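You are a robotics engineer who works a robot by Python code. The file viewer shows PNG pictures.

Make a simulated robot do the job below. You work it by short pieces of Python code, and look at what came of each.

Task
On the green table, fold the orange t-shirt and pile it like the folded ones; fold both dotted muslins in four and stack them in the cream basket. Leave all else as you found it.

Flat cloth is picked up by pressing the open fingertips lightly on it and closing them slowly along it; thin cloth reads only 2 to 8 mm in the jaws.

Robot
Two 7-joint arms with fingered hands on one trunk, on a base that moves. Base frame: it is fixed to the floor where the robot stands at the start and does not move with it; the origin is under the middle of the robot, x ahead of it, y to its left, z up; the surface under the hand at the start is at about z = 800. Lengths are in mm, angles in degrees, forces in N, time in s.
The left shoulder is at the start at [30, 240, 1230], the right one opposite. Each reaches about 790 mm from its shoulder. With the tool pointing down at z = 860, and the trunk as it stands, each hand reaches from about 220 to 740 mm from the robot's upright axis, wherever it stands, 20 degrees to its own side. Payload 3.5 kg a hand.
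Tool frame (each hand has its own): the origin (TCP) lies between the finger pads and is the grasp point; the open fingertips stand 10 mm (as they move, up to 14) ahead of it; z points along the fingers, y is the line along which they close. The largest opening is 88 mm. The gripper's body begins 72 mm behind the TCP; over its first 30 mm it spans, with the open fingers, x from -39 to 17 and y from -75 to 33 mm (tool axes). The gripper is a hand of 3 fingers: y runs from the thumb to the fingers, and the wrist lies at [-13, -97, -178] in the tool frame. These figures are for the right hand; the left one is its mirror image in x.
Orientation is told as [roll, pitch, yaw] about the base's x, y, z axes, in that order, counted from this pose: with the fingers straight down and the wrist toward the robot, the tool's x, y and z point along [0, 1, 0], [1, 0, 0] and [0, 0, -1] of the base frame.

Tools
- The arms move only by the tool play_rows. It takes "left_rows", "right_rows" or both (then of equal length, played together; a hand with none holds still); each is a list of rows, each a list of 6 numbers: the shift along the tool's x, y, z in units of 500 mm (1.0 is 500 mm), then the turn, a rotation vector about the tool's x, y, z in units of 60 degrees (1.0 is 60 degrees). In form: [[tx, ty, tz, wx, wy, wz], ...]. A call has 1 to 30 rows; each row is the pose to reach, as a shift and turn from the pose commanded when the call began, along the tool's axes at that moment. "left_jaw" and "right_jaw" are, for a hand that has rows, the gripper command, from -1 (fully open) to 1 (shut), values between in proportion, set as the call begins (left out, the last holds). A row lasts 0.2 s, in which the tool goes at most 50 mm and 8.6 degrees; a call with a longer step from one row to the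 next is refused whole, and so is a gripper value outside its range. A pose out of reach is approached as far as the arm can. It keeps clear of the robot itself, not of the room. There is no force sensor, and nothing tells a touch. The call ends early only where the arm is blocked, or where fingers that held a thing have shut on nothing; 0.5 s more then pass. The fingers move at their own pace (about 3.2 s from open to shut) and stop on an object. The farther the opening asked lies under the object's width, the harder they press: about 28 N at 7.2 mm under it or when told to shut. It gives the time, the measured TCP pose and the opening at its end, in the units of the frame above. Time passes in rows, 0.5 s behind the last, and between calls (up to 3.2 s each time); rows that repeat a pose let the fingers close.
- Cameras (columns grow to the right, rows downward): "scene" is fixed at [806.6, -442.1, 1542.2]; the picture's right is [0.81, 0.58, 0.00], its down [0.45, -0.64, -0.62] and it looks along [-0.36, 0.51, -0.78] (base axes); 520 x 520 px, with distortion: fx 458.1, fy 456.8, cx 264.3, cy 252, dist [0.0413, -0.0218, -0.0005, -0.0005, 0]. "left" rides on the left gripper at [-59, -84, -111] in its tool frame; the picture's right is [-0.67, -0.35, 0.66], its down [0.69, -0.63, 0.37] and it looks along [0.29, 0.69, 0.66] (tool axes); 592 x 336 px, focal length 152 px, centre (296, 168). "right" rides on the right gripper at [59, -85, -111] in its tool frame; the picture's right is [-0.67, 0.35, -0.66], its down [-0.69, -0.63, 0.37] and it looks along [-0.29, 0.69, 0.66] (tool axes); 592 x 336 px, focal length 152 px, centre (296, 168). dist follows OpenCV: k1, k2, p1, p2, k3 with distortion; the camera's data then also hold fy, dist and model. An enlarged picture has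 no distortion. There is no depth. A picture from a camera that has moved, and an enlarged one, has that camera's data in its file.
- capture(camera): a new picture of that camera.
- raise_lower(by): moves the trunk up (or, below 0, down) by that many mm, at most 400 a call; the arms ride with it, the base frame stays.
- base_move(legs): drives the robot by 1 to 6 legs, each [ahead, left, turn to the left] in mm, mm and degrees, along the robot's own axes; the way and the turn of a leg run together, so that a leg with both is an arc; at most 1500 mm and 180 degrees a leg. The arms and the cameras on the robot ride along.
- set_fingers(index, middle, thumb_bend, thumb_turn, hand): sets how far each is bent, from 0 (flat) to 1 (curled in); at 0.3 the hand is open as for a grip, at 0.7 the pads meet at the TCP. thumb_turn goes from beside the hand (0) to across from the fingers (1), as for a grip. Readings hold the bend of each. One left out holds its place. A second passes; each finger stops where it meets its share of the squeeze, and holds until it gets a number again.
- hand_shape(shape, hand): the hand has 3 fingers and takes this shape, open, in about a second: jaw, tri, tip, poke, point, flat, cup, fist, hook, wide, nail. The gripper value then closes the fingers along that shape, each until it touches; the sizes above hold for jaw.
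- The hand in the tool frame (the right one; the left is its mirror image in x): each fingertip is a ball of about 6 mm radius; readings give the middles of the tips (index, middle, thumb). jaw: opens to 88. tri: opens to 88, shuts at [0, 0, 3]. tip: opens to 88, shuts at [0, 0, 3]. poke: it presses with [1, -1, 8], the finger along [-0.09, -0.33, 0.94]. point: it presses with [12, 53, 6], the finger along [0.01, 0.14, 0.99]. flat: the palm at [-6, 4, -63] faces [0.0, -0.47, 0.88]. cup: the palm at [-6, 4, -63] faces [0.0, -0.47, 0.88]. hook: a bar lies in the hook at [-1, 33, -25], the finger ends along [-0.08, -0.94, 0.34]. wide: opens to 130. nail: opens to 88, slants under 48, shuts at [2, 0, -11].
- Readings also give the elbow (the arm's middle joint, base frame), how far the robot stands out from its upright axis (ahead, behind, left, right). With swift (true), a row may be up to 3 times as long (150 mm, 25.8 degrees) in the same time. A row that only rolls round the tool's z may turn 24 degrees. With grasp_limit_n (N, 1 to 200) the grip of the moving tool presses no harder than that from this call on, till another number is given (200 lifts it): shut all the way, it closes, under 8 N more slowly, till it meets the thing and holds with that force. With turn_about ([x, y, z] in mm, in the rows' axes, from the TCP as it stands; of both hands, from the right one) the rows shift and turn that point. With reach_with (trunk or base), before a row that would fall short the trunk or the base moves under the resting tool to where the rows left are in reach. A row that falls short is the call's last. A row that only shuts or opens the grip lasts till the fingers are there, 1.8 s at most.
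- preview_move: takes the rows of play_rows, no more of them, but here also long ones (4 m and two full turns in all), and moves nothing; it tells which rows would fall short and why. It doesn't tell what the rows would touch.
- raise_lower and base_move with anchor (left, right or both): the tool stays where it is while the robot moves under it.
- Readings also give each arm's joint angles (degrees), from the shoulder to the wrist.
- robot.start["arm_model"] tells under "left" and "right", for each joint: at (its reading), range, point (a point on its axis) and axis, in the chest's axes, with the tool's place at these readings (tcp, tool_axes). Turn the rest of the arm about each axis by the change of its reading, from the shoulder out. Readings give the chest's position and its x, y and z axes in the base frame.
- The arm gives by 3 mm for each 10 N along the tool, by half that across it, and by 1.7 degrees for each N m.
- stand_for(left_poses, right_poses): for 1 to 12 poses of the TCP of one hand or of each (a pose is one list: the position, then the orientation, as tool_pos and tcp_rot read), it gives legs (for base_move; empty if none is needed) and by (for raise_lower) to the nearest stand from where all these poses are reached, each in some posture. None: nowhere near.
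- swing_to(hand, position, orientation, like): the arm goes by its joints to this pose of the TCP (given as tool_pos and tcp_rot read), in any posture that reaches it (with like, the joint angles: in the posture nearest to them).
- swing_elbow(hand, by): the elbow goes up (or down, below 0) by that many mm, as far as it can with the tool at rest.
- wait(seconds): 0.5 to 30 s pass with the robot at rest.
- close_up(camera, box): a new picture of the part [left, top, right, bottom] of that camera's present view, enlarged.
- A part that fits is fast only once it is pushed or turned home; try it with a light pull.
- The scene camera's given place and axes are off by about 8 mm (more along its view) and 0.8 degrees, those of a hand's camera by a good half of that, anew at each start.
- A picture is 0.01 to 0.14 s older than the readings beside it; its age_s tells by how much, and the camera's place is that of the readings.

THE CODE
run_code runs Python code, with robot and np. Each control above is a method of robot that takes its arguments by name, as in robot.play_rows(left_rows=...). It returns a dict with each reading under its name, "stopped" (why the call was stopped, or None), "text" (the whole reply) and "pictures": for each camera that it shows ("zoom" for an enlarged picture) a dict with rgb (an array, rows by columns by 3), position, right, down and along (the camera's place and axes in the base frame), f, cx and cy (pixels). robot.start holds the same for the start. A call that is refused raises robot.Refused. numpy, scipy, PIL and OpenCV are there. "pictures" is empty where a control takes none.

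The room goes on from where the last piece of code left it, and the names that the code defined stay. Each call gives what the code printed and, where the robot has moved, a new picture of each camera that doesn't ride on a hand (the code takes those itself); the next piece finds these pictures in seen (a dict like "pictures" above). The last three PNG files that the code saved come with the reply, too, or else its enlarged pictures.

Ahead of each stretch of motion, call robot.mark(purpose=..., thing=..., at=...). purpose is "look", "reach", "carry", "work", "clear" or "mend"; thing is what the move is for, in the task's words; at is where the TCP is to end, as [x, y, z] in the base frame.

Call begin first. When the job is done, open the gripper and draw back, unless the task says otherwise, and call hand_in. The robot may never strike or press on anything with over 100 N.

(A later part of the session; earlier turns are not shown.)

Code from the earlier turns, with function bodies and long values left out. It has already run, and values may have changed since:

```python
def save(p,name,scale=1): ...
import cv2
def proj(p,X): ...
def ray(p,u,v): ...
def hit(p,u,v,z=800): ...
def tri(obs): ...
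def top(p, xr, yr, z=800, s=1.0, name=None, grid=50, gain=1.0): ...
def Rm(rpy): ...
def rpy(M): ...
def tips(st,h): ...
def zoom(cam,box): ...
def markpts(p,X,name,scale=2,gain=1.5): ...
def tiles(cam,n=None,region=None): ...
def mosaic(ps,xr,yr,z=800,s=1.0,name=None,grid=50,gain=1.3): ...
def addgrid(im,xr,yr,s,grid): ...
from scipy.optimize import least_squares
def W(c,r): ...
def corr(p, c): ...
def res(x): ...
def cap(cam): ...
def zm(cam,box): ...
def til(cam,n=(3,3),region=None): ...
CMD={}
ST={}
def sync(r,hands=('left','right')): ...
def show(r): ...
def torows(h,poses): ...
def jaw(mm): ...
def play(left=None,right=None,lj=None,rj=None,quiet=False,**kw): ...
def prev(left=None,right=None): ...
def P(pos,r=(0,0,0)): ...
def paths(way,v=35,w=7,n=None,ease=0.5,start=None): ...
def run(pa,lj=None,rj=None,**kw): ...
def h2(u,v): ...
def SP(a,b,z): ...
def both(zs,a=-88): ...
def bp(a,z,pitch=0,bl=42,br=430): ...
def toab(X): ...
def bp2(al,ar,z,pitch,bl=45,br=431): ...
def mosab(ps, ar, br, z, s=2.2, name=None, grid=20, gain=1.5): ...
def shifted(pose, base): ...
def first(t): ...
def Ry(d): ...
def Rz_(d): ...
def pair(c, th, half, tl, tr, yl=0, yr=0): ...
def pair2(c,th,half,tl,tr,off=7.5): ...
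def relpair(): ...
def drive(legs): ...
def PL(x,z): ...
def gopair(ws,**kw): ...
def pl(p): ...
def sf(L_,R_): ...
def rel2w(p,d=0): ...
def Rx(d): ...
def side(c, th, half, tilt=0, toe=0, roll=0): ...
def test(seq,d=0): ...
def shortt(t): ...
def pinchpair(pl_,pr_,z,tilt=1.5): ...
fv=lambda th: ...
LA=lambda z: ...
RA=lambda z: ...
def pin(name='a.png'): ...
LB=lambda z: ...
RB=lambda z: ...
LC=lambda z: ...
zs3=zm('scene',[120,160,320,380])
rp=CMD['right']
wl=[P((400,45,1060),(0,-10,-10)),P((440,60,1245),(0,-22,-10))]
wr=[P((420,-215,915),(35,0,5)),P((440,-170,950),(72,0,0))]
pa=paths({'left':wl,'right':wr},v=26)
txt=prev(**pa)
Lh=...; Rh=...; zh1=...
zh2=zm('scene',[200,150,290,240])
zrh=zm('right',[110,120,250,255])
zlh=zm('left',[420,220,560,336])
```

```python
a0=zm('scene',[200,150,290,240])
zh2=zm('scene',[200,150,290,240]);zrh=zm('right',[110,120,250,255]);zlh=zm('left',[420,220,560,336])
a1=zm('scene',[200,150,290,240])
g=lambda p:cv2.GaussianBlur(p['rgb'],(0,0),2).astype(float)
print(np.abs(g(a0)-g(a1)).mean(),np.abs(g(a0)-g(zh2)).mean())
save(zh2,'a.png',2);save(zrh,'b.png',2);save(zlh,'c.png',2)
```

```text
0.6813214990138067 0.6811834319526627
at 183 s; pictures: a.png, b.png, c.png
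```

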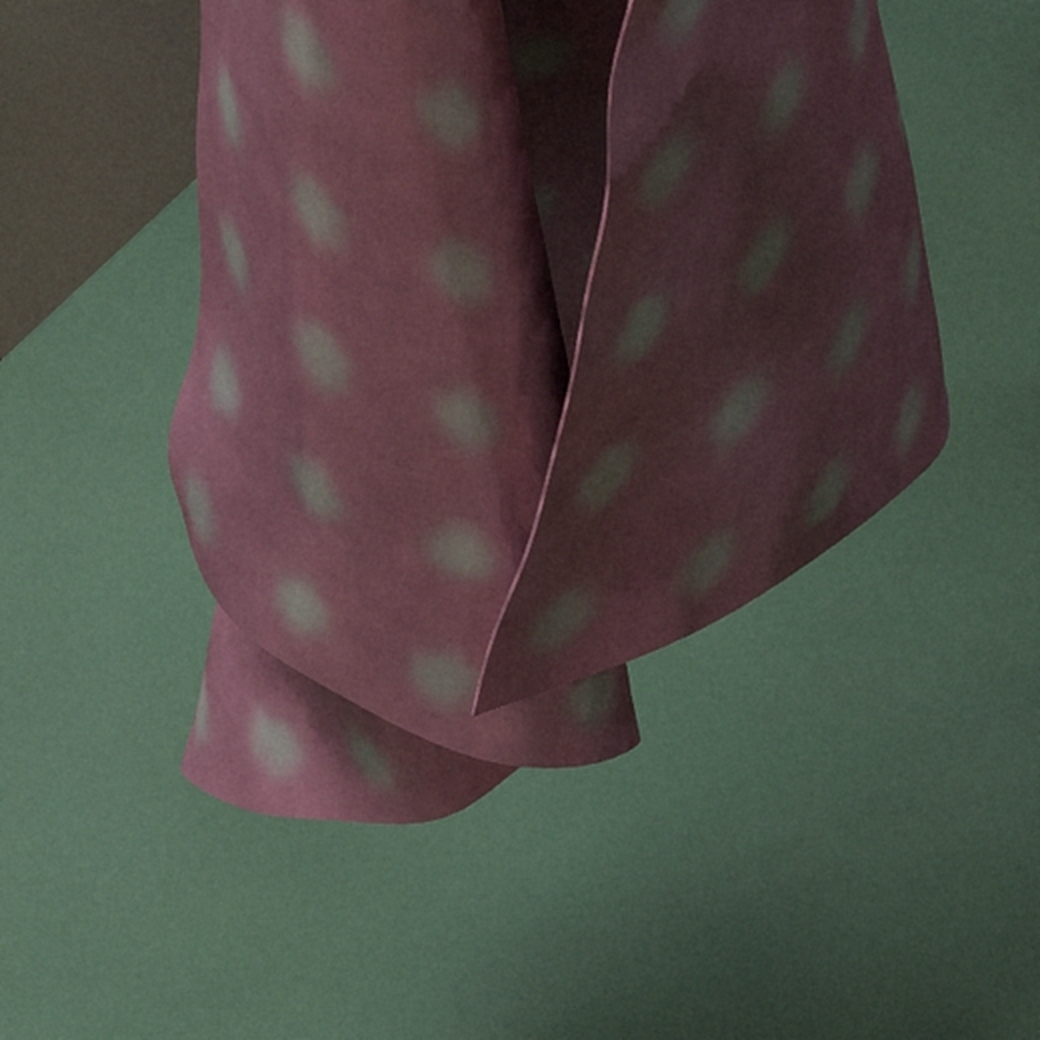

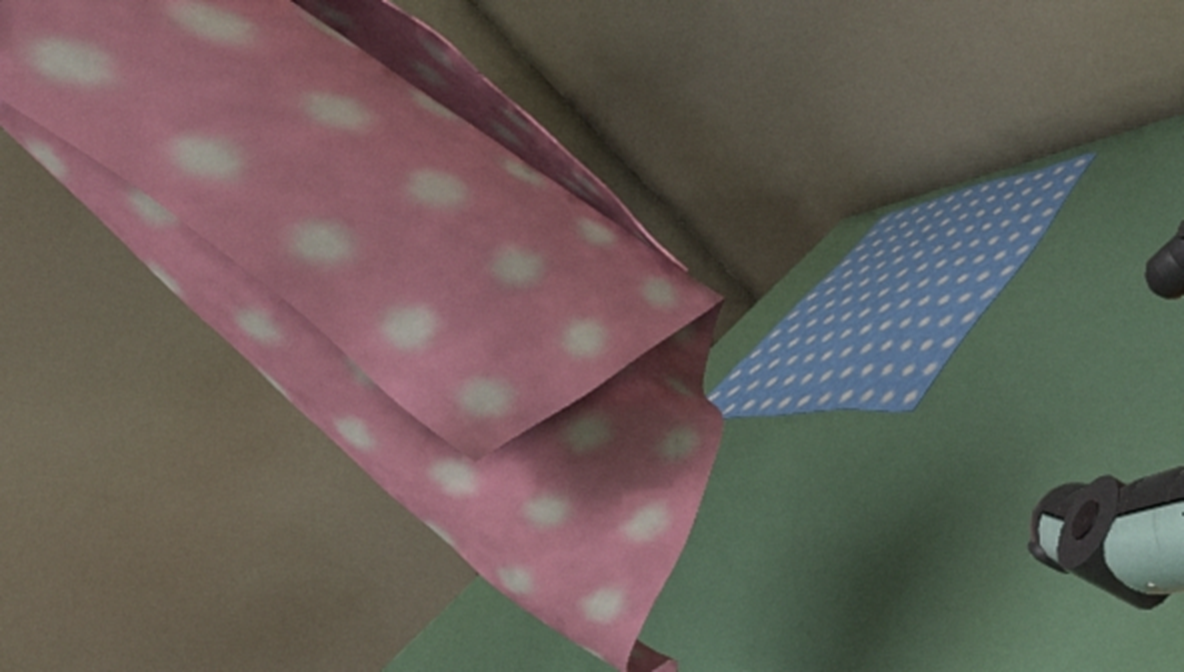

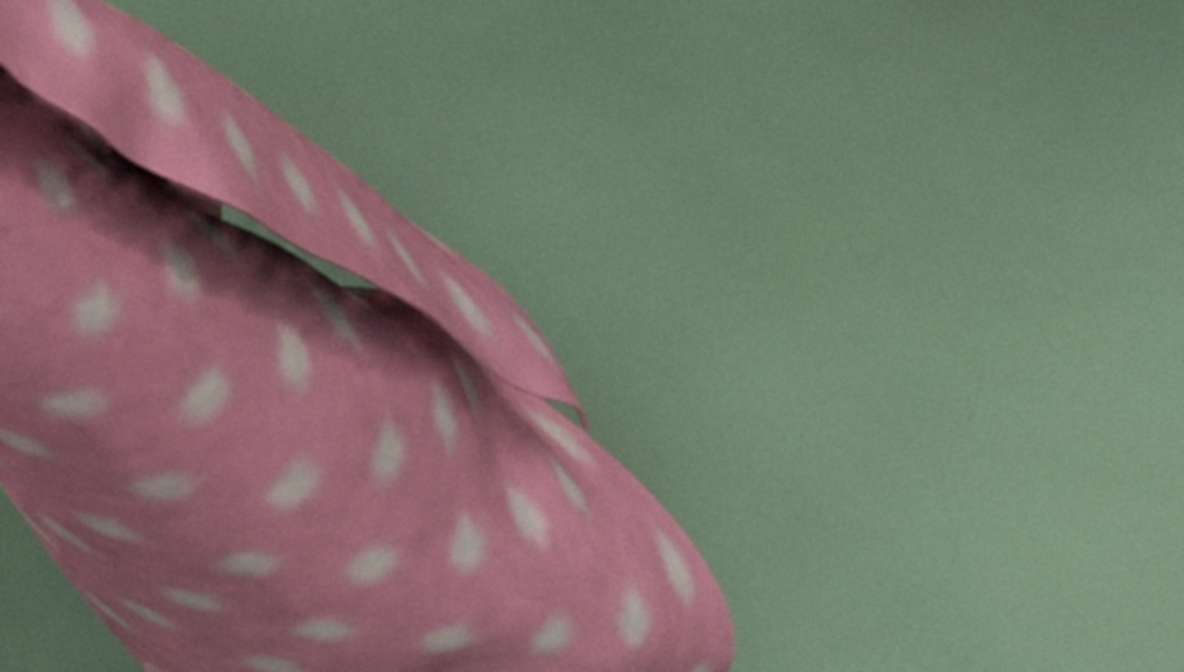

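```python
print('B',tri([(zh2,*h2(475,715)),(zrh,*h2(688,270))]))
print('Cc',tri([(zlh,*h2(587,428)),(zrh,*h2(480,460))]))
for n,a,b in[('flute d3',(440,680),(660,292)),('flute d2',(303,607),(584,338)),('flute d1',(198,510),(484,398)),('fl up',(462,550),(596,231)),('fl up2',(316,487),(517,266)),('edge kink',(608,185),(440,38))]:
    print(n,tri([(zh2,*h2(*a)),(zrh,*h2(*b))]))
B=tri([(zh2,*h2(475,715)),(zrh,*h2(688,270))])[0]
# panel next to B: fit depths so that neighbouring dots are 25 mm apart
grid={(0,0):(560,620),(1,0):(707,563),(2,0):(826,492),(3,0):(910,418),(0,1):(607,477),(1,1):(738,410),(2,1):(848,337),(0,2):(642,327),(1,2):(765,255),(2,2):(860,185),(0,3):(667,175),(1,3):(782,95)}
ks=list(grid);rays=np.array([ray(zh2,*h2(*grid[k])) for k in ks]);o=zh2['position'];d0=np.linalg.norm(B-o)
def rs(d):
    X=o+rays*d[:,None];r_=[np.linalg.norm(X[0]-B)-17.7]
    for i,a in enumerate(ks):
        for j,b in enumerate(ks):
            dd=np.hypot(a[0]-b[0],a[1]-b[1])
            if i<j and dd<1.5:r_.append(np.linalg.norm(X[i]-X[j])-25*dd)
    return r_
s_=least_squares(rs,np.array([d0+5+15*k[0]-17*k[1] for k in ks],float));print(s_.cost)
for k,x in zip(ks,o+rays*s_.x[:,None]):print(k,x)
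```

```text
B (array([463.41,  -3.31, 987.43]), [np.float64(0.08761876235988189), np.float64(0.08761876235981961)])
Cc (array([395.61,   7.95, 981.11]), [np.float64(1.5097123660860585), np.float64(1.5097123660860583)])
flute d3 (array([454.36,  -0.11, 986.93]), [np.float64(0.003552666572365874), np.float64(0.0035526665722127827)])
flute d2 (array([430.82,  -2.98, 990.8 ]), [np.float64(0.0947676423853739), np.float64(0.09476764238540358)])
flute d1 (array([406.96,   1.73, 993.75]), [np.float64(0.10756088577295349), np.float64(0.10756088577319335)])
fl up (array([ 455.76,    4.48, 1010.58]), [np.float64(0.06827923315613399), np.float64(0.06827923315625024)])
fl up2 (array([ 433.51,   -1.36, 1015.22]), [np.float64(0.025221622114439197), np.float64(0.02522162211437841)])
edge kink (array([ 469.79,   22.24, 1072.8 ]), [np.float64(0.6878431001938627), np.float64(0.6878431001940251)])
40.54779092758138
(0, 0) [ 471.04    7.71 1002.81]
(1, 0) [ 479.83   32.31 1000.38]
(2, 0) [483.73  57.68 997.89]
(3, 0) [482.21  82.65 993.88]
(0, 1) [ 475.3    13.71 1028.86]
(1, 1) [ 480.44   38.73 1026.26]
(2, 1) [ 482.48   63.94 1023.54]
(0, 2) [ 477.65   18.93 1054.44]
(1, 2) [ 481.     43.89 1052.1 ]
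(2, 2) [ 480.61   68.35 1048.37]
(0, 3) [ 479.05   22.75 1079.55]
(1, 3) [ 480.31   48.13 1077.53]
at 183 s; pictures: none, as the robot has not moved
```

```python
Rd=[(45,157),(150,205),(260,325),(355,432),(455,477),(545,510),(645,522),(517,578),(604,604),(588,432),(678,442),(360,372),(160,272),(437,530)]
Ld=[(55,185),(180,272),(293,358),(95,312),(205,397),(75,404),(20,442),(165,487),(295,483),(388,452),(443,412),(340,320),(467,385),(105,527),(250,564),(372,565),(466,543),(527,515),(570,485),(560,435),(675,567),(633,618),(552,635),(447,638),(323,629),(193,600)]
for a in Rd:
    c=[]
    for b in Ld:
        X,e=tri([(zrh,*h2(*a)),(zlh,*h2(*b))])
        if e[0]<2.0 and 380<X[0]<480 and -10<X[1]<110:c.append((b,np.round(X).tolist(),round(float(e[0]),1)))
    print(a,c)
print('panel')
for a,b in[((484,398),(533,338)),((410,327),(467,305)),((322,242),(405,255)),((207,157),(357,218)),((70,62),(297,183))]:
    print(tri([(zrh,*h2(*a)),(zlh,*h2(*b))]))
```

```text
(45, 157) [((293, 358), [398.0, 36.0, 1082.0], 1.5), ((205, 397), [400.0, 52.0, 1085.0], 1.3), ((20, 442), [408.0, 85.0, 1090.0], 1.5), ((340, 320), [397.0, 25.0, 1081.0], 0.7)]
(150, 205) [((293, 358), [403.0, 37.0, 1066.0], 0.9), ((205, 397), [406.0, 54.0, 1068.0], 0.6), ((340, 320), [402.0, 26.0, 1065.0], 0.1)]
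(260, 325) [((295, 483), [400.0, 57.0, 1033.0], 0.2), ((388, 452), [396.0, 39.0, 1033.0], 1.4), ((443, 412), [395.0, 26.0, 1033.0], 0.9), ((467, 385), [395.0, 19.0, 1034.0], 0.2)]
(355, 432) [((372, 565), [394.0, 61.0, 998.0], 0.5), ((466, 543), [390.0, 43.0, 1000.0], 1.4), ((527, 515), [388.0, 30.0, 1001.0], 1.9), ((570, 485), [387.0, 20.0, 1003.0], 1.8), ((560, 435), [389.0, 14.0, 1004.0], 1.0), ((323, 629), [394.0, 78.0, 995.0], 1.2)]
(455, 477) [((372, 565), [400.0, 63.0, 970.0], 1.3), ((466, 543), [395.0, 44.0, 974.0], 0.8), ((527, 515), [393.0, 31.0, 977.0], 1.4), ((570, 485), [392.0, 20.0, 979.0], 1.2), ((560, 435), [394.0, 13.0, 981.0], 1.8), ((323, 629), [400.0, 83.0, 966.0], 0.5)]
(545, 510) [((372, 565), [406.0, 66.0, 943.0], 1.2), ((466, 543), [401.0, 46.0, 949.0], 1.1), ((527, 515), [398.0, 31.0, 953.0], 1.7), ((570, 485), [397.0, 19.0, 957.0], 1.5), ((560, 435), [399.0, 12.0, 960.0], 1.7), ((323, 629), [408.0, 87.0, 937.0], 0.8)]
(645, 522) [((560, 435), [407.0, 11.0, 936.0], 1.3)]
(517, 578) [((675, 567), [382.0, 18.0, 949.0], 0.8), ((633, 618), [382.0, 32.0, 944.0], 1.8), ((552, 635), [385.0, 48.0, 940.0], 0.2)]
(604, 604) [((675, 567), [387.0, 18.0, 926.0], 1.7), ((552, 635), [391.0, 49.0, 913.0], 0.7)]
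(588, 432) []
(678, 442) [((165, 487), [453.0, 99.0, 915.0], 2.0)]
(360, 372) [((295, 483), [406.0, 59.0, 1010.0], 0.7), ((388, 452), [401.0, 40.0, 1011.0], 0.6), ((443, 412), [400.0, 26.0, 1013.0], 0.1), ((467, 385), [399.0, 18.0, 1014.0], 0.6)]
(160, 272) [((295, 483), [395.0, 54.0, 1054.0], 1.6), ((467, 385), [391.0, 19.0, 1052.0], 1.5), ((105, 527), [403.0, 89.0, 1056.0], 1.8)]
(437, 530) [((552, 635), [383.0, 46.0, 966.0], 1.7), ((447, 638), [387.0, 63.0, 962.0], 1.7)]
panel
(array([405.56,   0.39, 993.8 ]), [np.float64(1.095270861351346), np.float64(1.0952708613511726)])
(array([ 408.52,    4.94, 1016.53]), [np.float64(1.1840524534919443), np.float64(1.1840524534919086)])
(array([ 411.32,    6.23, 1041.85]), [np.float64(1.0838700946576303), np.float64(1.08387009465774)])
(array([ 410.78,    7.93, 1066.88]), [np.float64(1.0575521520175), np.float64(1.0575521520174278)])
(array([ 409.91,   11.36, 1092.23]), [np.float64(0.841357751021169), np.float64(0.8413577510215204)])
at 183 s; pictures: none, as the robot has not moved
```

```python
def hand_h(pos,az,dip=0,spin=0):
    # right hand pointing horizontally at azimuth az, dipping by dip, thumb on its left
    z=np.array([np.cos(np.radians(az))*np.cos(np.radians(dip)),np.sin(np.radians(az))*np.cos(np.radians(dip)),-np.sin(np.radians(dip))])
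    y=np.array([np.sin(np.radians(az)),-np.cos(np.radians(az)),0]);x=np.cross(y,z)
    return (np.array(pos,float),np.stack([x,y,z],1)@Rz_(spin))
l0=CMD['left']
wl=[(np.array([480,70,1245.]),Rz_(55)@l0[1])]
wr=[hand_h((470,-95,1000),76,15)]
pa=paths({'left':wl,'right':wr},v=14,w=4.5,ease=1.0)
txt=prev(**pa);print(len(pa['left']),txt)
if txt.startswith('every row'):
    r=run(pa,rj=jaw(22))
```

```text
17 every row is in reach
left fingertips at the last pose, as now bent (base frame): [[487.0, 71.0, 1242.0], [473.0, 78.0, 1241.0], [479.0, 73.0, 1242.0]]
right fingertips at the last pose, as now bent (base frame): [[499.0, -96.0, 1004.0], [498.0, -100.0, 991.0], [442.0, -83.0, 999.0]]
t 187.2 stopped: None base [-18.3, 29.8, 0.6]
  left [479.9, 72.0, 1245.3] [-0.2, -21.9, 45.0] open 0.0 err [-0.1  2.   0.3]
  right [470.0, -94.0, 999.6] [74.8, 0.1, -13.9] open 22.1 err [ 0.   1.  -0.4]
at 188 s; pictures: scene
```

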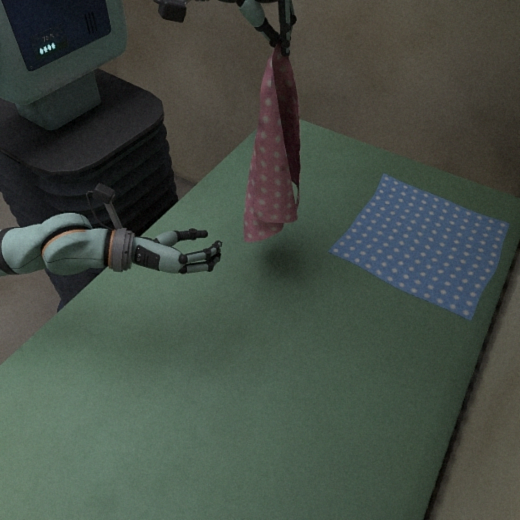

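```python
for i in range(8):
    a0=zm('scene',[225,160,315,250]);a1=zm('scene',[225,160,315,250])
    d=np.abs(g(a0)-g(a1)).mean()
    if d<0.75:break
print(i,d)
zh2=a1;zrh=zm('right',[150,110,330,290]);Lh=cap('left')
u,v=proj(Lh,[505,3,981])[0];print(u,v)
zlh=zm('left',[max(0,u-70),max(0,v-70),min(592,u+70),min(336,v+50)])
save(zh2,'a.png',2);save(zrh,'b.png',2);save(zlh,'c.png',2)
```

```text
0 0.6762783530571992
487.5193950000547 286.3275645501072
at 189 s; pictures: a.png, b.png, c.png
```

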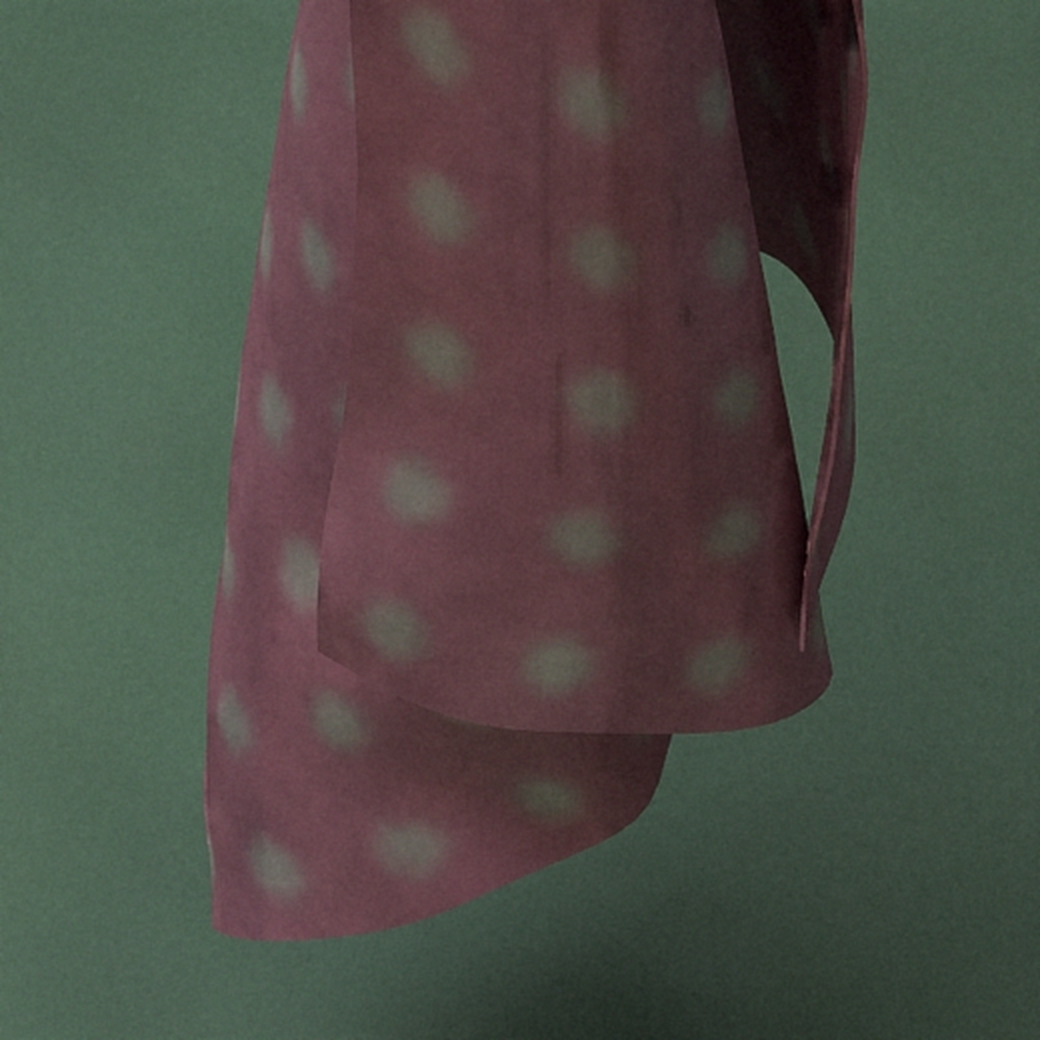

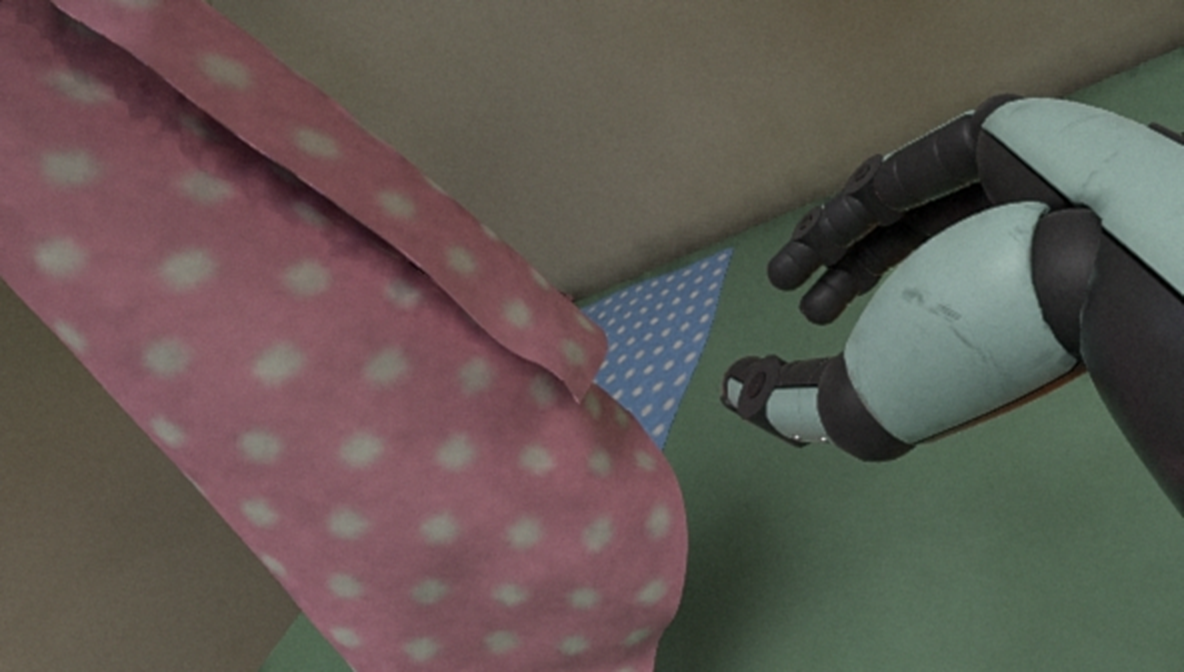

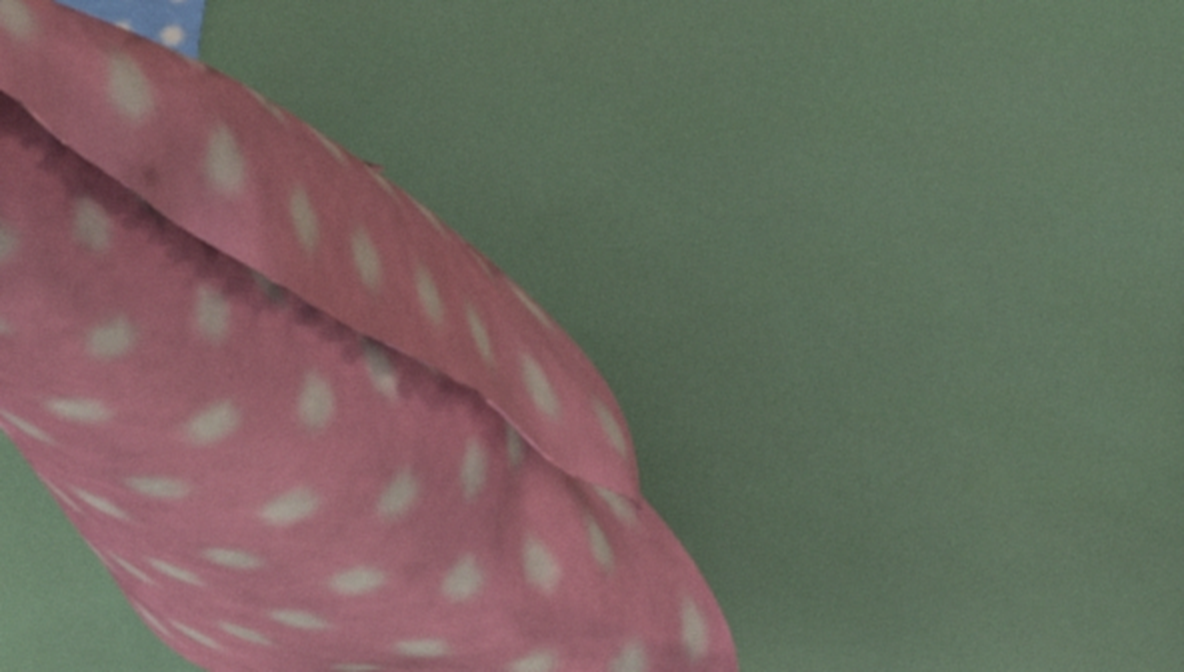

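```python
for n,a,b in[('Cc',(320,650),(578,402)),('d1',(392,628),(573,351)),('d1b',(418,490),(517,313)),('d1c',(438,353),(461,260)),('d1d',(440,207),(395,203)),('d2',(558,667),(590,324)),('body1',(300,575),(543,390)),('body2',(338,720),(594,402)),('body3',(273,410),(475,375)),('body4',(233,718),(598,460)),('body5',(410,850),(645,458))]:
    X,e=tri([(zh2,*h2(*a)),(zrh,*h2(*b))]);print(n,X,np.round(e,1))
for n,a,b in[('d1',(392,628),(610,428)),('d1b',(418,490),(540,385)),('Cc',(320,650),(642,512)),('body1',(300,575),(515,440)),('body3',(273,410),(472,467))]:
    X,e=tri([(zh2,*h2(*a)),(zlh,*h2(*b))]);print('L',n,X,np.round(e,1))
print(ST['right_fingertips'])
```

```text
Cc [482.95   3.53 983.64] [0.3 0.3]
d1 [496.02   3.48 996.  ] [0.2 0.2]
d1b [ 495.84    9.79 1018.68] [0.2 0.2]
d1c [ 497.19   12.21 1043.91] [0.2 0.2]
d1d [ 496.3    13.27 1069.51] [0.4 0.4]
d2 [518.02  14.14 991.19] [0.7 0.7]
body1 [478.58   4.65 996.49] [0.8 0.8]
body2 [487.86   1.87 976.37] [2.6 2.6]
body3 [ 469.57   10.43 1017.69] [0.8 0.8]
body4 [470.19  -1.01 966.87] [1.6 1.6]
body5 [492.49  13.86 936.8 ] [0.4 0.4]
L d1 [496.59   0.54 997.9 ] [1.3 1.3]
L d1b [ 496.56    6.08 1020.92] [1.7 1.7]
L Cc [484.58  -0.75 987.19] [1.3 1.3]
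L body1 [483.23   8.33 998.27] [6.4 6.4]
L body3 [ 473.35   11.95 1021.76] [4.2 4.2]
[[5.5, 17.0, 2.6], [-9.3, 15.5, 2.0], [-0.2, -17.5, 2.7]]
at 189 s; pictures: none, as the robot has not moved
```

```python
import inspect
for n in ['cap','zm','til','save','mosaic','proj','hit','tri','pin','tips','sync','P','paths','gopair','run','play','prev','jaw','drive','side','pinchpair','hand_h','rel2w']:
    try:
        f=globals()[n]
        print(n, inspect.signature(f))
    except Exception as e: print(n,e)
print(CMD)
ps=cap('scene'); save(ps,'s',2)
pr=cap('right'); save(pr,'r',2)
pl=cap('left'); save(pl,'l',2)
```

```text
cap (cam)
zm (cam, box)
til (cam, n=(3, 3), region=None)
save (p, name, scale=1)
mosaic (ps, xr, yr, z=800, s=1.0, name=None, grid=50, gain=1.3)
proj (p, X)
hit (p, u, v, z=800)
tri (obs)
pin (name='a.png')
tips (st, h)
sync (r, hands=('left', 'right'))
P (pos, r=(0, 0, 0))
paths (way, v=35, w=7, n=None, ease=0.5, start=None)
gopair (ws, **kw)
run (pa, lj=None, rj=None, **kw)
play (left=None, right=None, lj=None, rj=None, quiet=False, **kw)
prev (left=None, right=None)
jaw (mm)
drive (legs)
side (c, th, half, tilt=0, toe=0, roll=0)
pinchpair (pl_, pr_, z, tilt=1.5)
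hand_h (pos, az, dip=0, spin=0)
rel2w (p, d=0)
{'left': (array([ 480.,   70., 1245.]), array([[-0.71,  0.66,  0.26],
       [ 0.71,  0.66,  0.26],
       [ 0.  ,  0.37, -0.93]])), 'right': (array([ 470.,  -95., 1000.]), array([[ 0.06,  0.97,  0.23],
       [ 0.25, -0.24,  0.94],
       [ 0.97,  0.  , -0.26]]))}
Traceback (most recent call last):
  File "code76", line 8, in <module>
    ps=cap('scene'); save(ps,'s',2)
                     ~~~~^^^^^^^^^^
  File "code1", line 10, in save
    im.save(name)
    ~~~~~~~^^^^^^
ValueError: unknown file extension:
at 189 s; pictures: none, as the robot has not moved
```

```python
ps=cap('scene'); save(ps,'s.png',2)
pr=cap('right'); save(pr,'r.png',2)
pl=cap('left'); save(pl,'l.png',2)
```

```text
at 189 s; pictures: s.png, r.png, l.png
```

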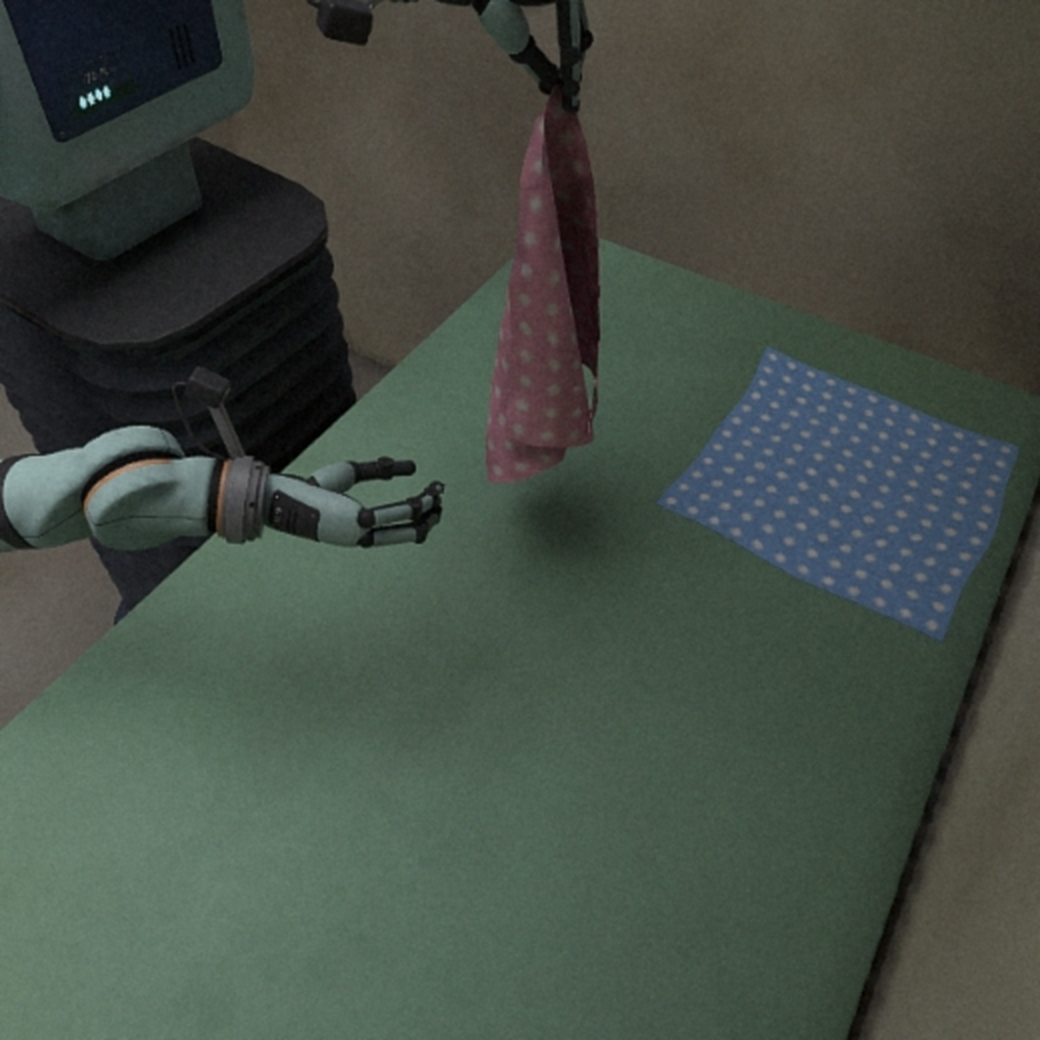

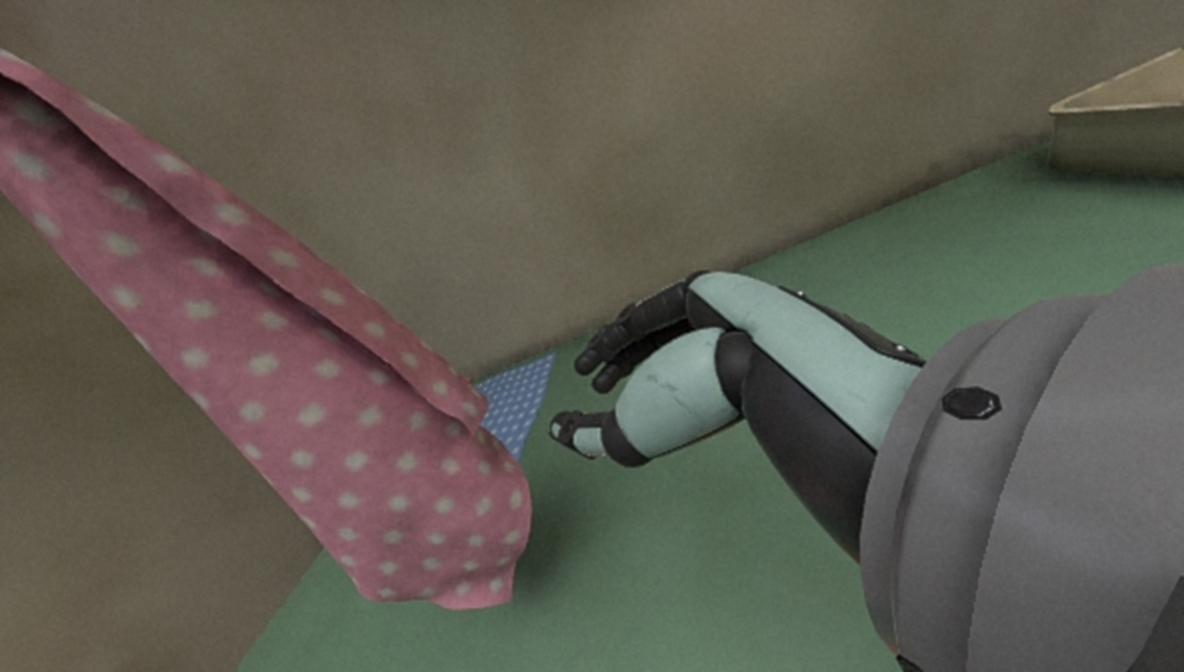

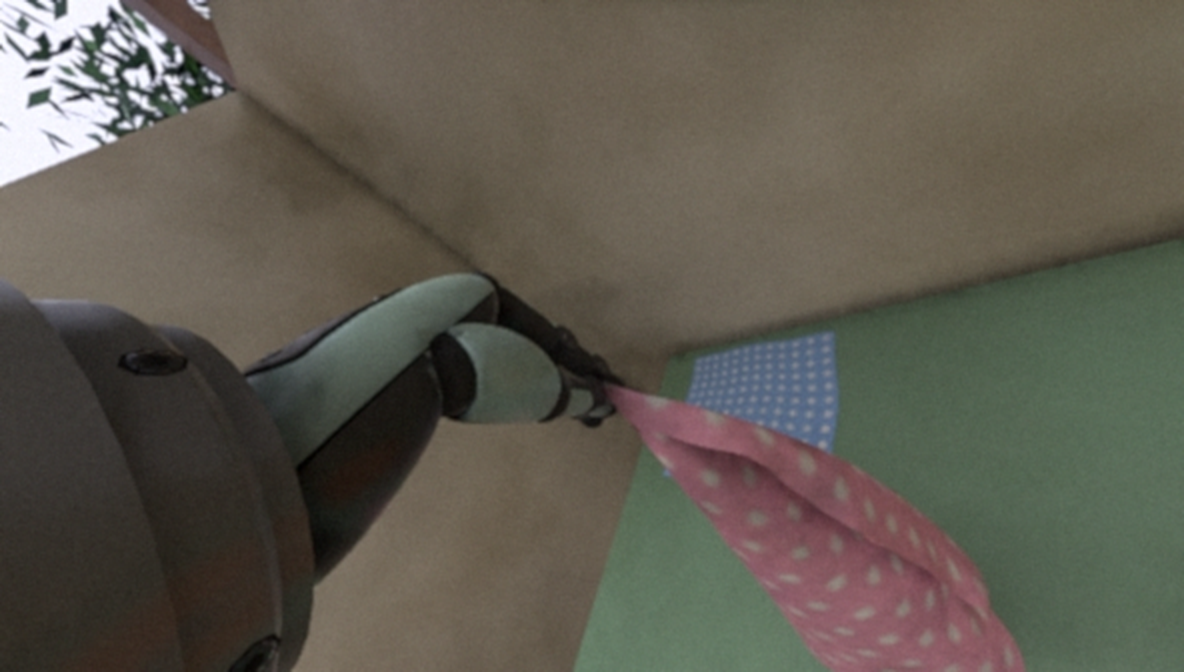

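```python
z1=zm('scene',[225,130,335,255]); save(z1,'a.png',2)
z2=zm('right',[150,140,320,320]); save(z2,'b.png',2)
print(z1['rgb'].shape,z2['rgb'].shape)
print(ST.keys() if isinstance(ST,dict) else type(ST))
```

```text
(520, 520, 3) (336, 592, 3)
dict_keys(['stopped', 't', 'left_tool_pos', 'left_tcp_rot', 'left_opening', 'left_shape', 'left_bend', 'left_fingertips', 'left_joint angles', 'left_elbow', 'right_tool_pos', 'right_tcp_rot', 'right_opening', 'right_shape', 'right_bend', 'right_fingertips', 'right_joint angles', 'right_elbow', 'trunk travel left (down, up)', 'robot x, y, heading', 'stands out', 'chest position', 'chest axes', 'arm_model', "left joints allow a turn about the tool's z of", "right joints allow a turn about the tool's z of"])
at 189 s; pictures: a.png, b.png
```

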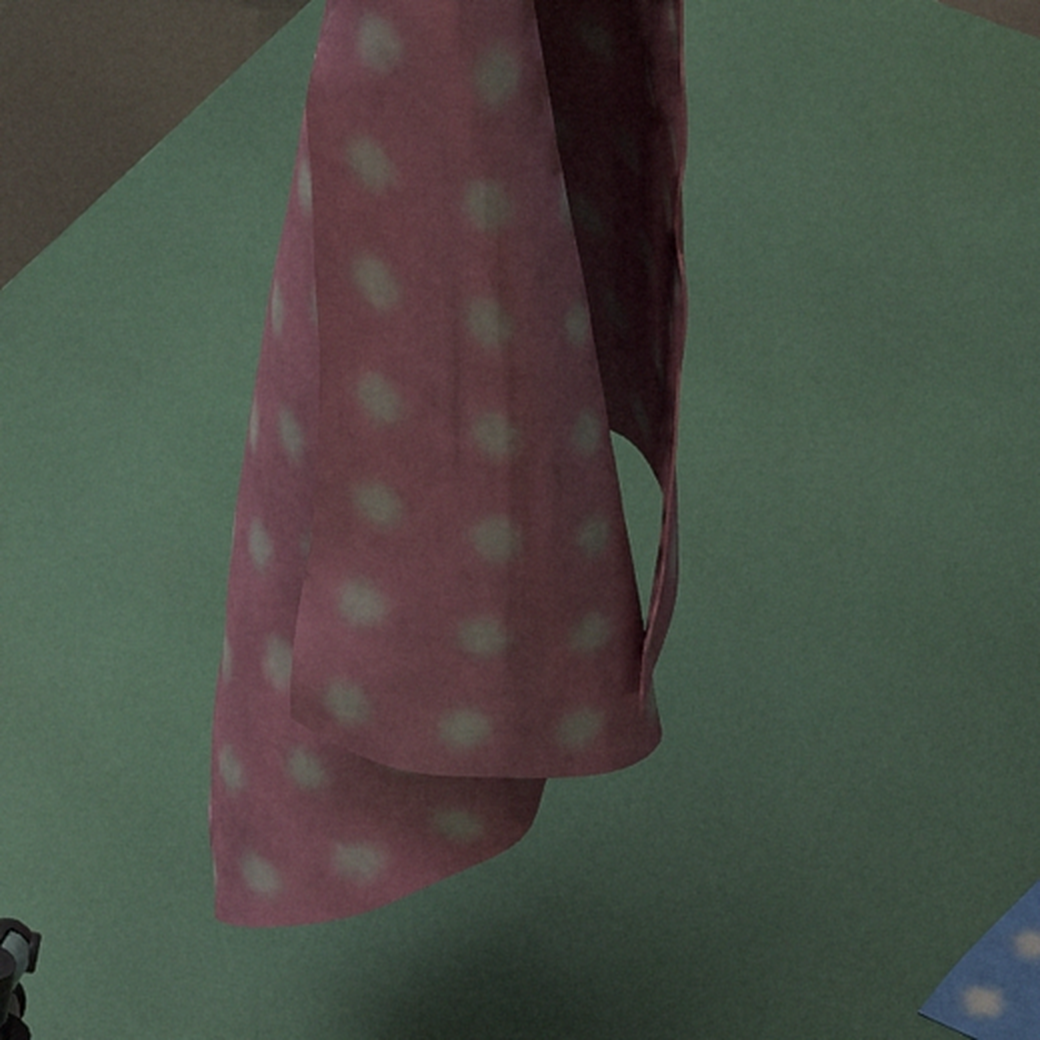

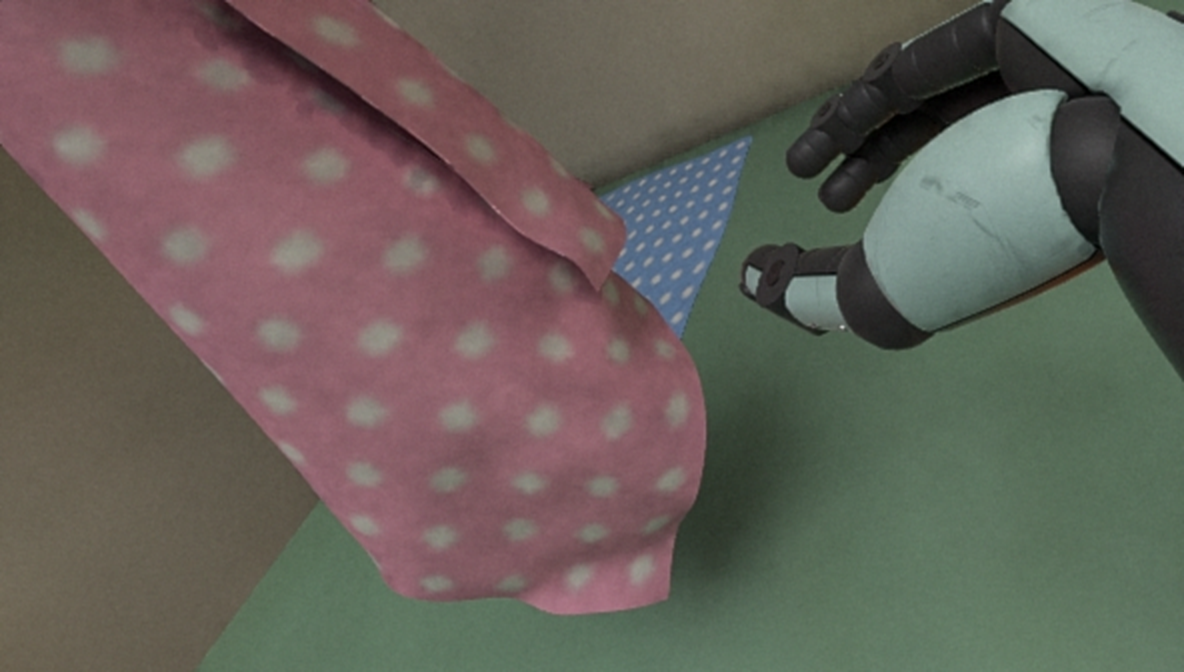

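```python
zl=zm('left',[330,190,590,336]); save(zl,'a.png',2)
zr=zm('right',[0,10,300,250]); save(zr,'b.png',2)
zs=zm('scene',[200,40,360,250]); save(zs,'c.png',2)
for p in (zl,zr,zs): print(p['position'],p['f'])
```

```text
[ 437.58  -49.17 1316.45] 345.3
[ 368.62 -161.17 1084.02] 212.3
[ 810.7  -435.89 1544.96] 1140.6
at 189 s; pictures: a.png, b.png, c.png
```

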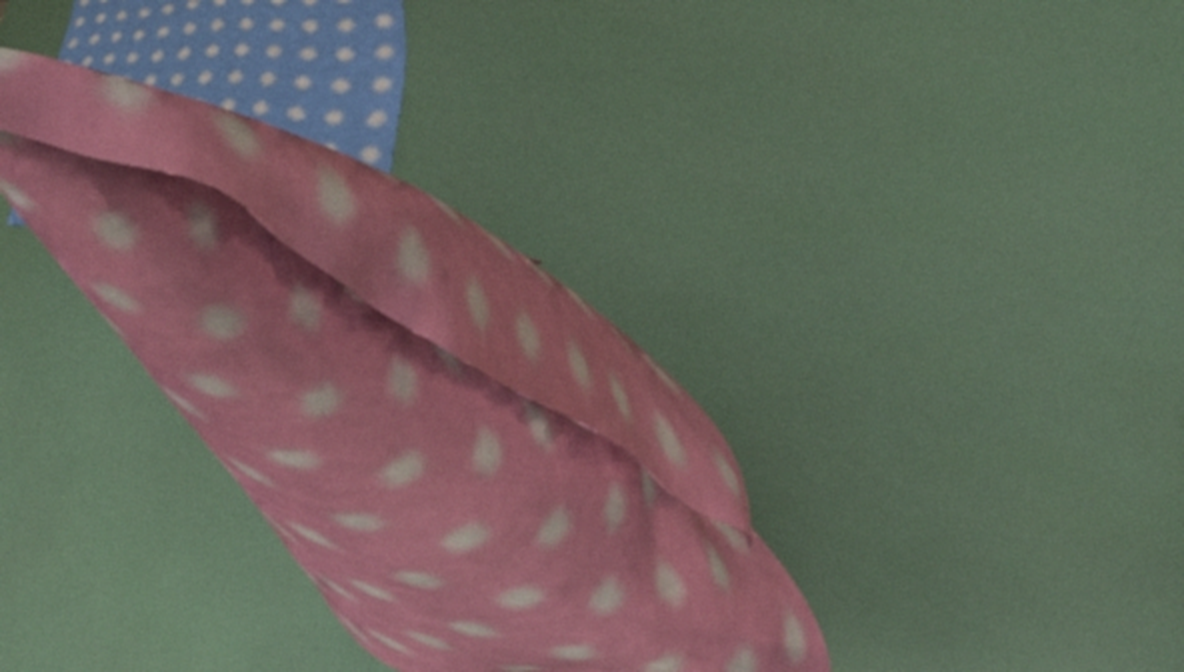

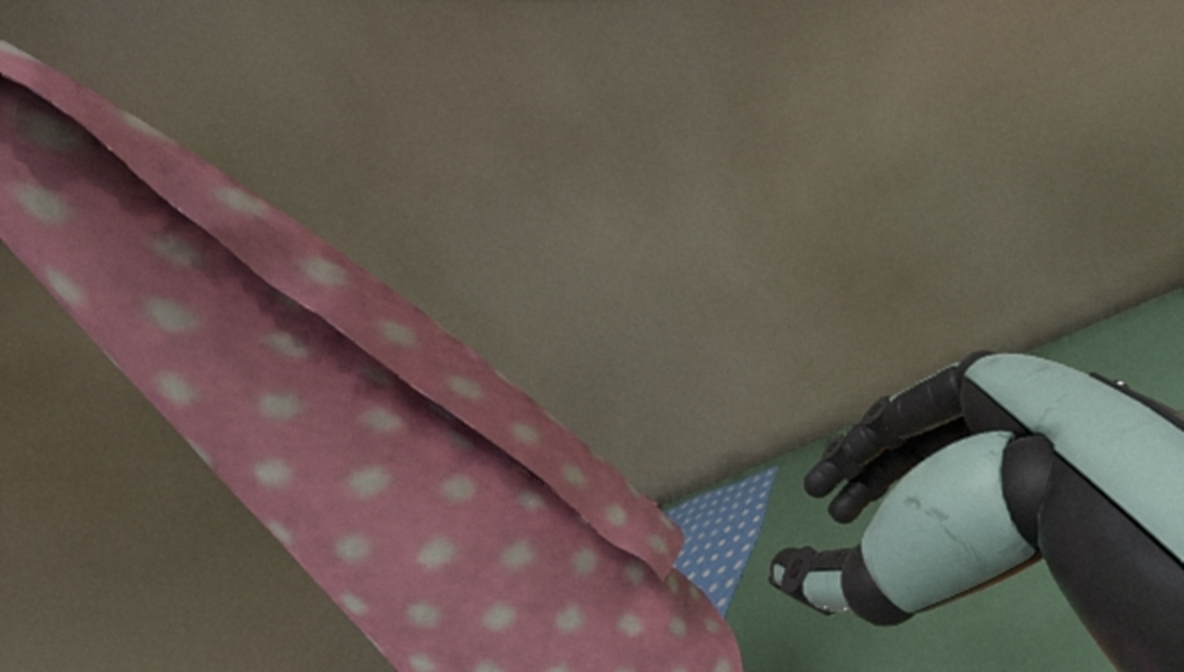

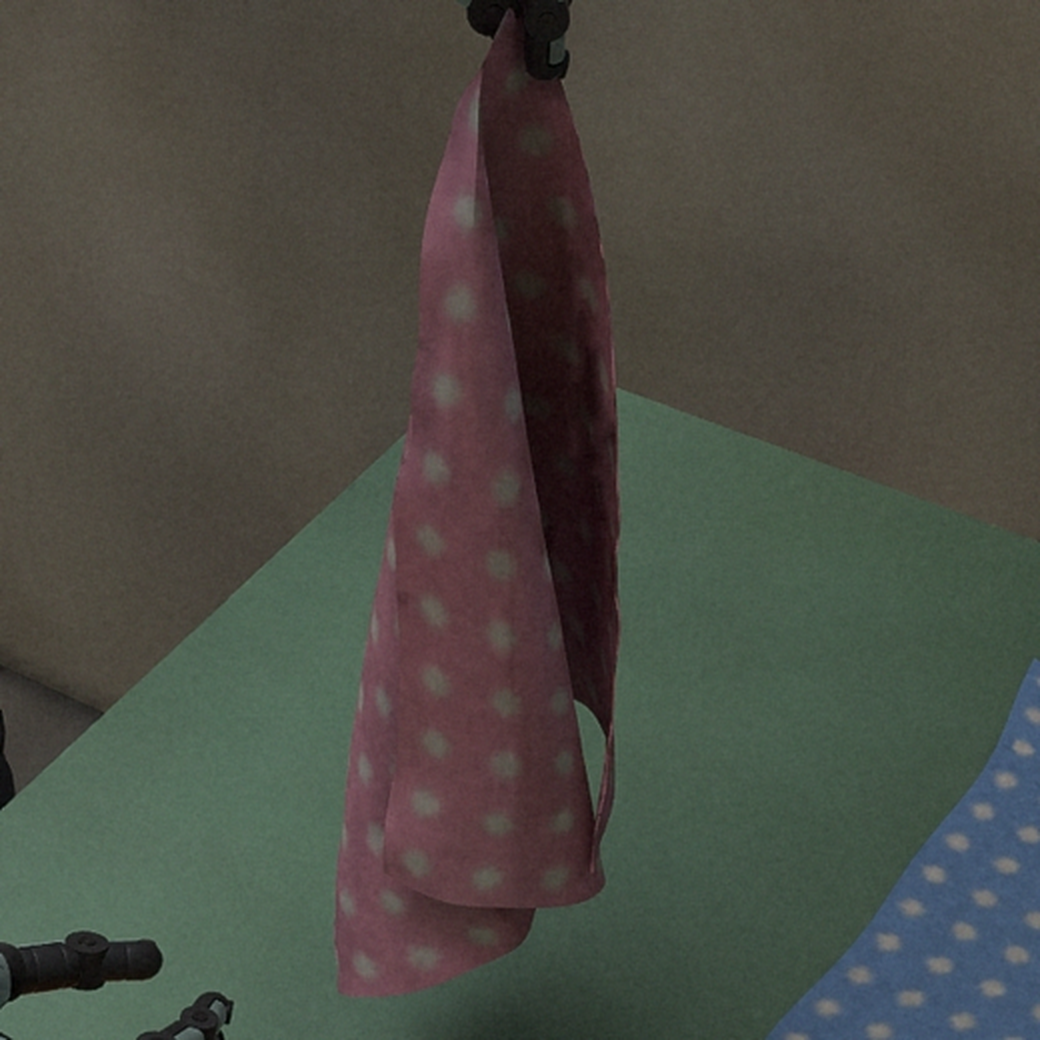

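```python
S=[(414,862),(425,802),(434,743),(434,680),(431,611),(431,540),(435,467),(443,388),(458,302),(466,210)]
Rr=[(658,545),(615,514),(573,474),(524,433),(464,387),(397,332),(323,270),(240,200),(142,127),(10,48)]
L=[(727,475),(669,438),(620,395),(578,365),(527,338),(477,302),(413,255),(336,195),(236,135),(127,93)]
for s,r_,l in zip(S,Rr,L):
    print(tri([(zs,*h2(*s)),(zr,*h2(*r_)),(zl,*h2(*l))]))
# body dots
BL=[(115,230),(203,225),(222,322),(305,305),(320,400),(402,378),(402,468),(487,450),(466,537),(553,527),(540,425),(615,505),(607,595),(668,582),(717,565),(520,597),(115,297),(210,385),(292,458),(358,521),(418,579),(794,635),(741,662),(650,485),(735,538)]
BR=[(42,203),(45,127),(175,248),(170,314),(285,344),(278,405),(174,387),(382,418),(272,472),(368,482),(458,488),(532,498),(352,547),(436,552),(517,554),(584,560),(635,572),(424,614),(498,616),(569,620),(630,623),(679,626),(712,625),(64,287),(375,376),(460,438)]
def tri2(a,b):
    out=tri([a,b]); return out
print(tri2((zl,*h2(*BL[0])),(zr,*h2(*BR[0]))))
```

```text
(array([495.39,   1.48, 996.51]), [np.float64(1.2947209845724168), np.float64(1.3558649941355578), np.float64(1.8051246048662528)])
(array([ 495.48,    7.  , 1020.2 ]), [np.float64(1.4383315833519477), np.float64(1.5303883632997795), np.float64(1.9999759623510973)])
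(array([ 496.97,    9.75, 1045.11]), [np.float64(1.288313965800665), np.float64(1.3800133973245197), np.float64(1.8144890065187127)])
(array([ 495.6 ,   11.07, 1069.87]), [np.float64(1.3377854506596587), np.float64(1.3041070624381235), np.float64(1.8026549868393926)])
(array([ 492.83,   12.81, 1094.94]), [np.float64(1.307187447516596), np.float64(0.998260793668271), np.float64(1.5547233569697028)])
(array([ 491.33,   13.96, 1120.06]), [np.float64(1.6176236560381678), np.float64(1.1128396351492773), np.float64(1.868833157199077)])
(array([ 490.84,   16.22, 1144.5 ]), [np.float64(1.5892083466588578), np.float64(1.0820725483462563), np.float64(1.8235271370965667)])
(array([ 491.3 ,   19.53, 1169.13]), [np.float64(1.4128849833535408), np.float64(1.0783622943985773), np.float64(1.7991773186553492)])
(array([ 491.31,   25.96, 1193.05]), [np.float64(1.488593962626873), np.float64(0.8365014448060065), np.float64(1.732774677250203)])
(array([ 487.77,   33.4 , 1215.77]), [np.float64(1.7961370164494714), np.float64(0.9347792810126112), np.float64(1.9942575810866963)])
(array([ 470.55,   49.43, 1186.  ]), [np.float64(0.5948524826892131), np.float64(0.5948524826890773)])
at 189 s; pictures: none, as the robot has not moved
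```

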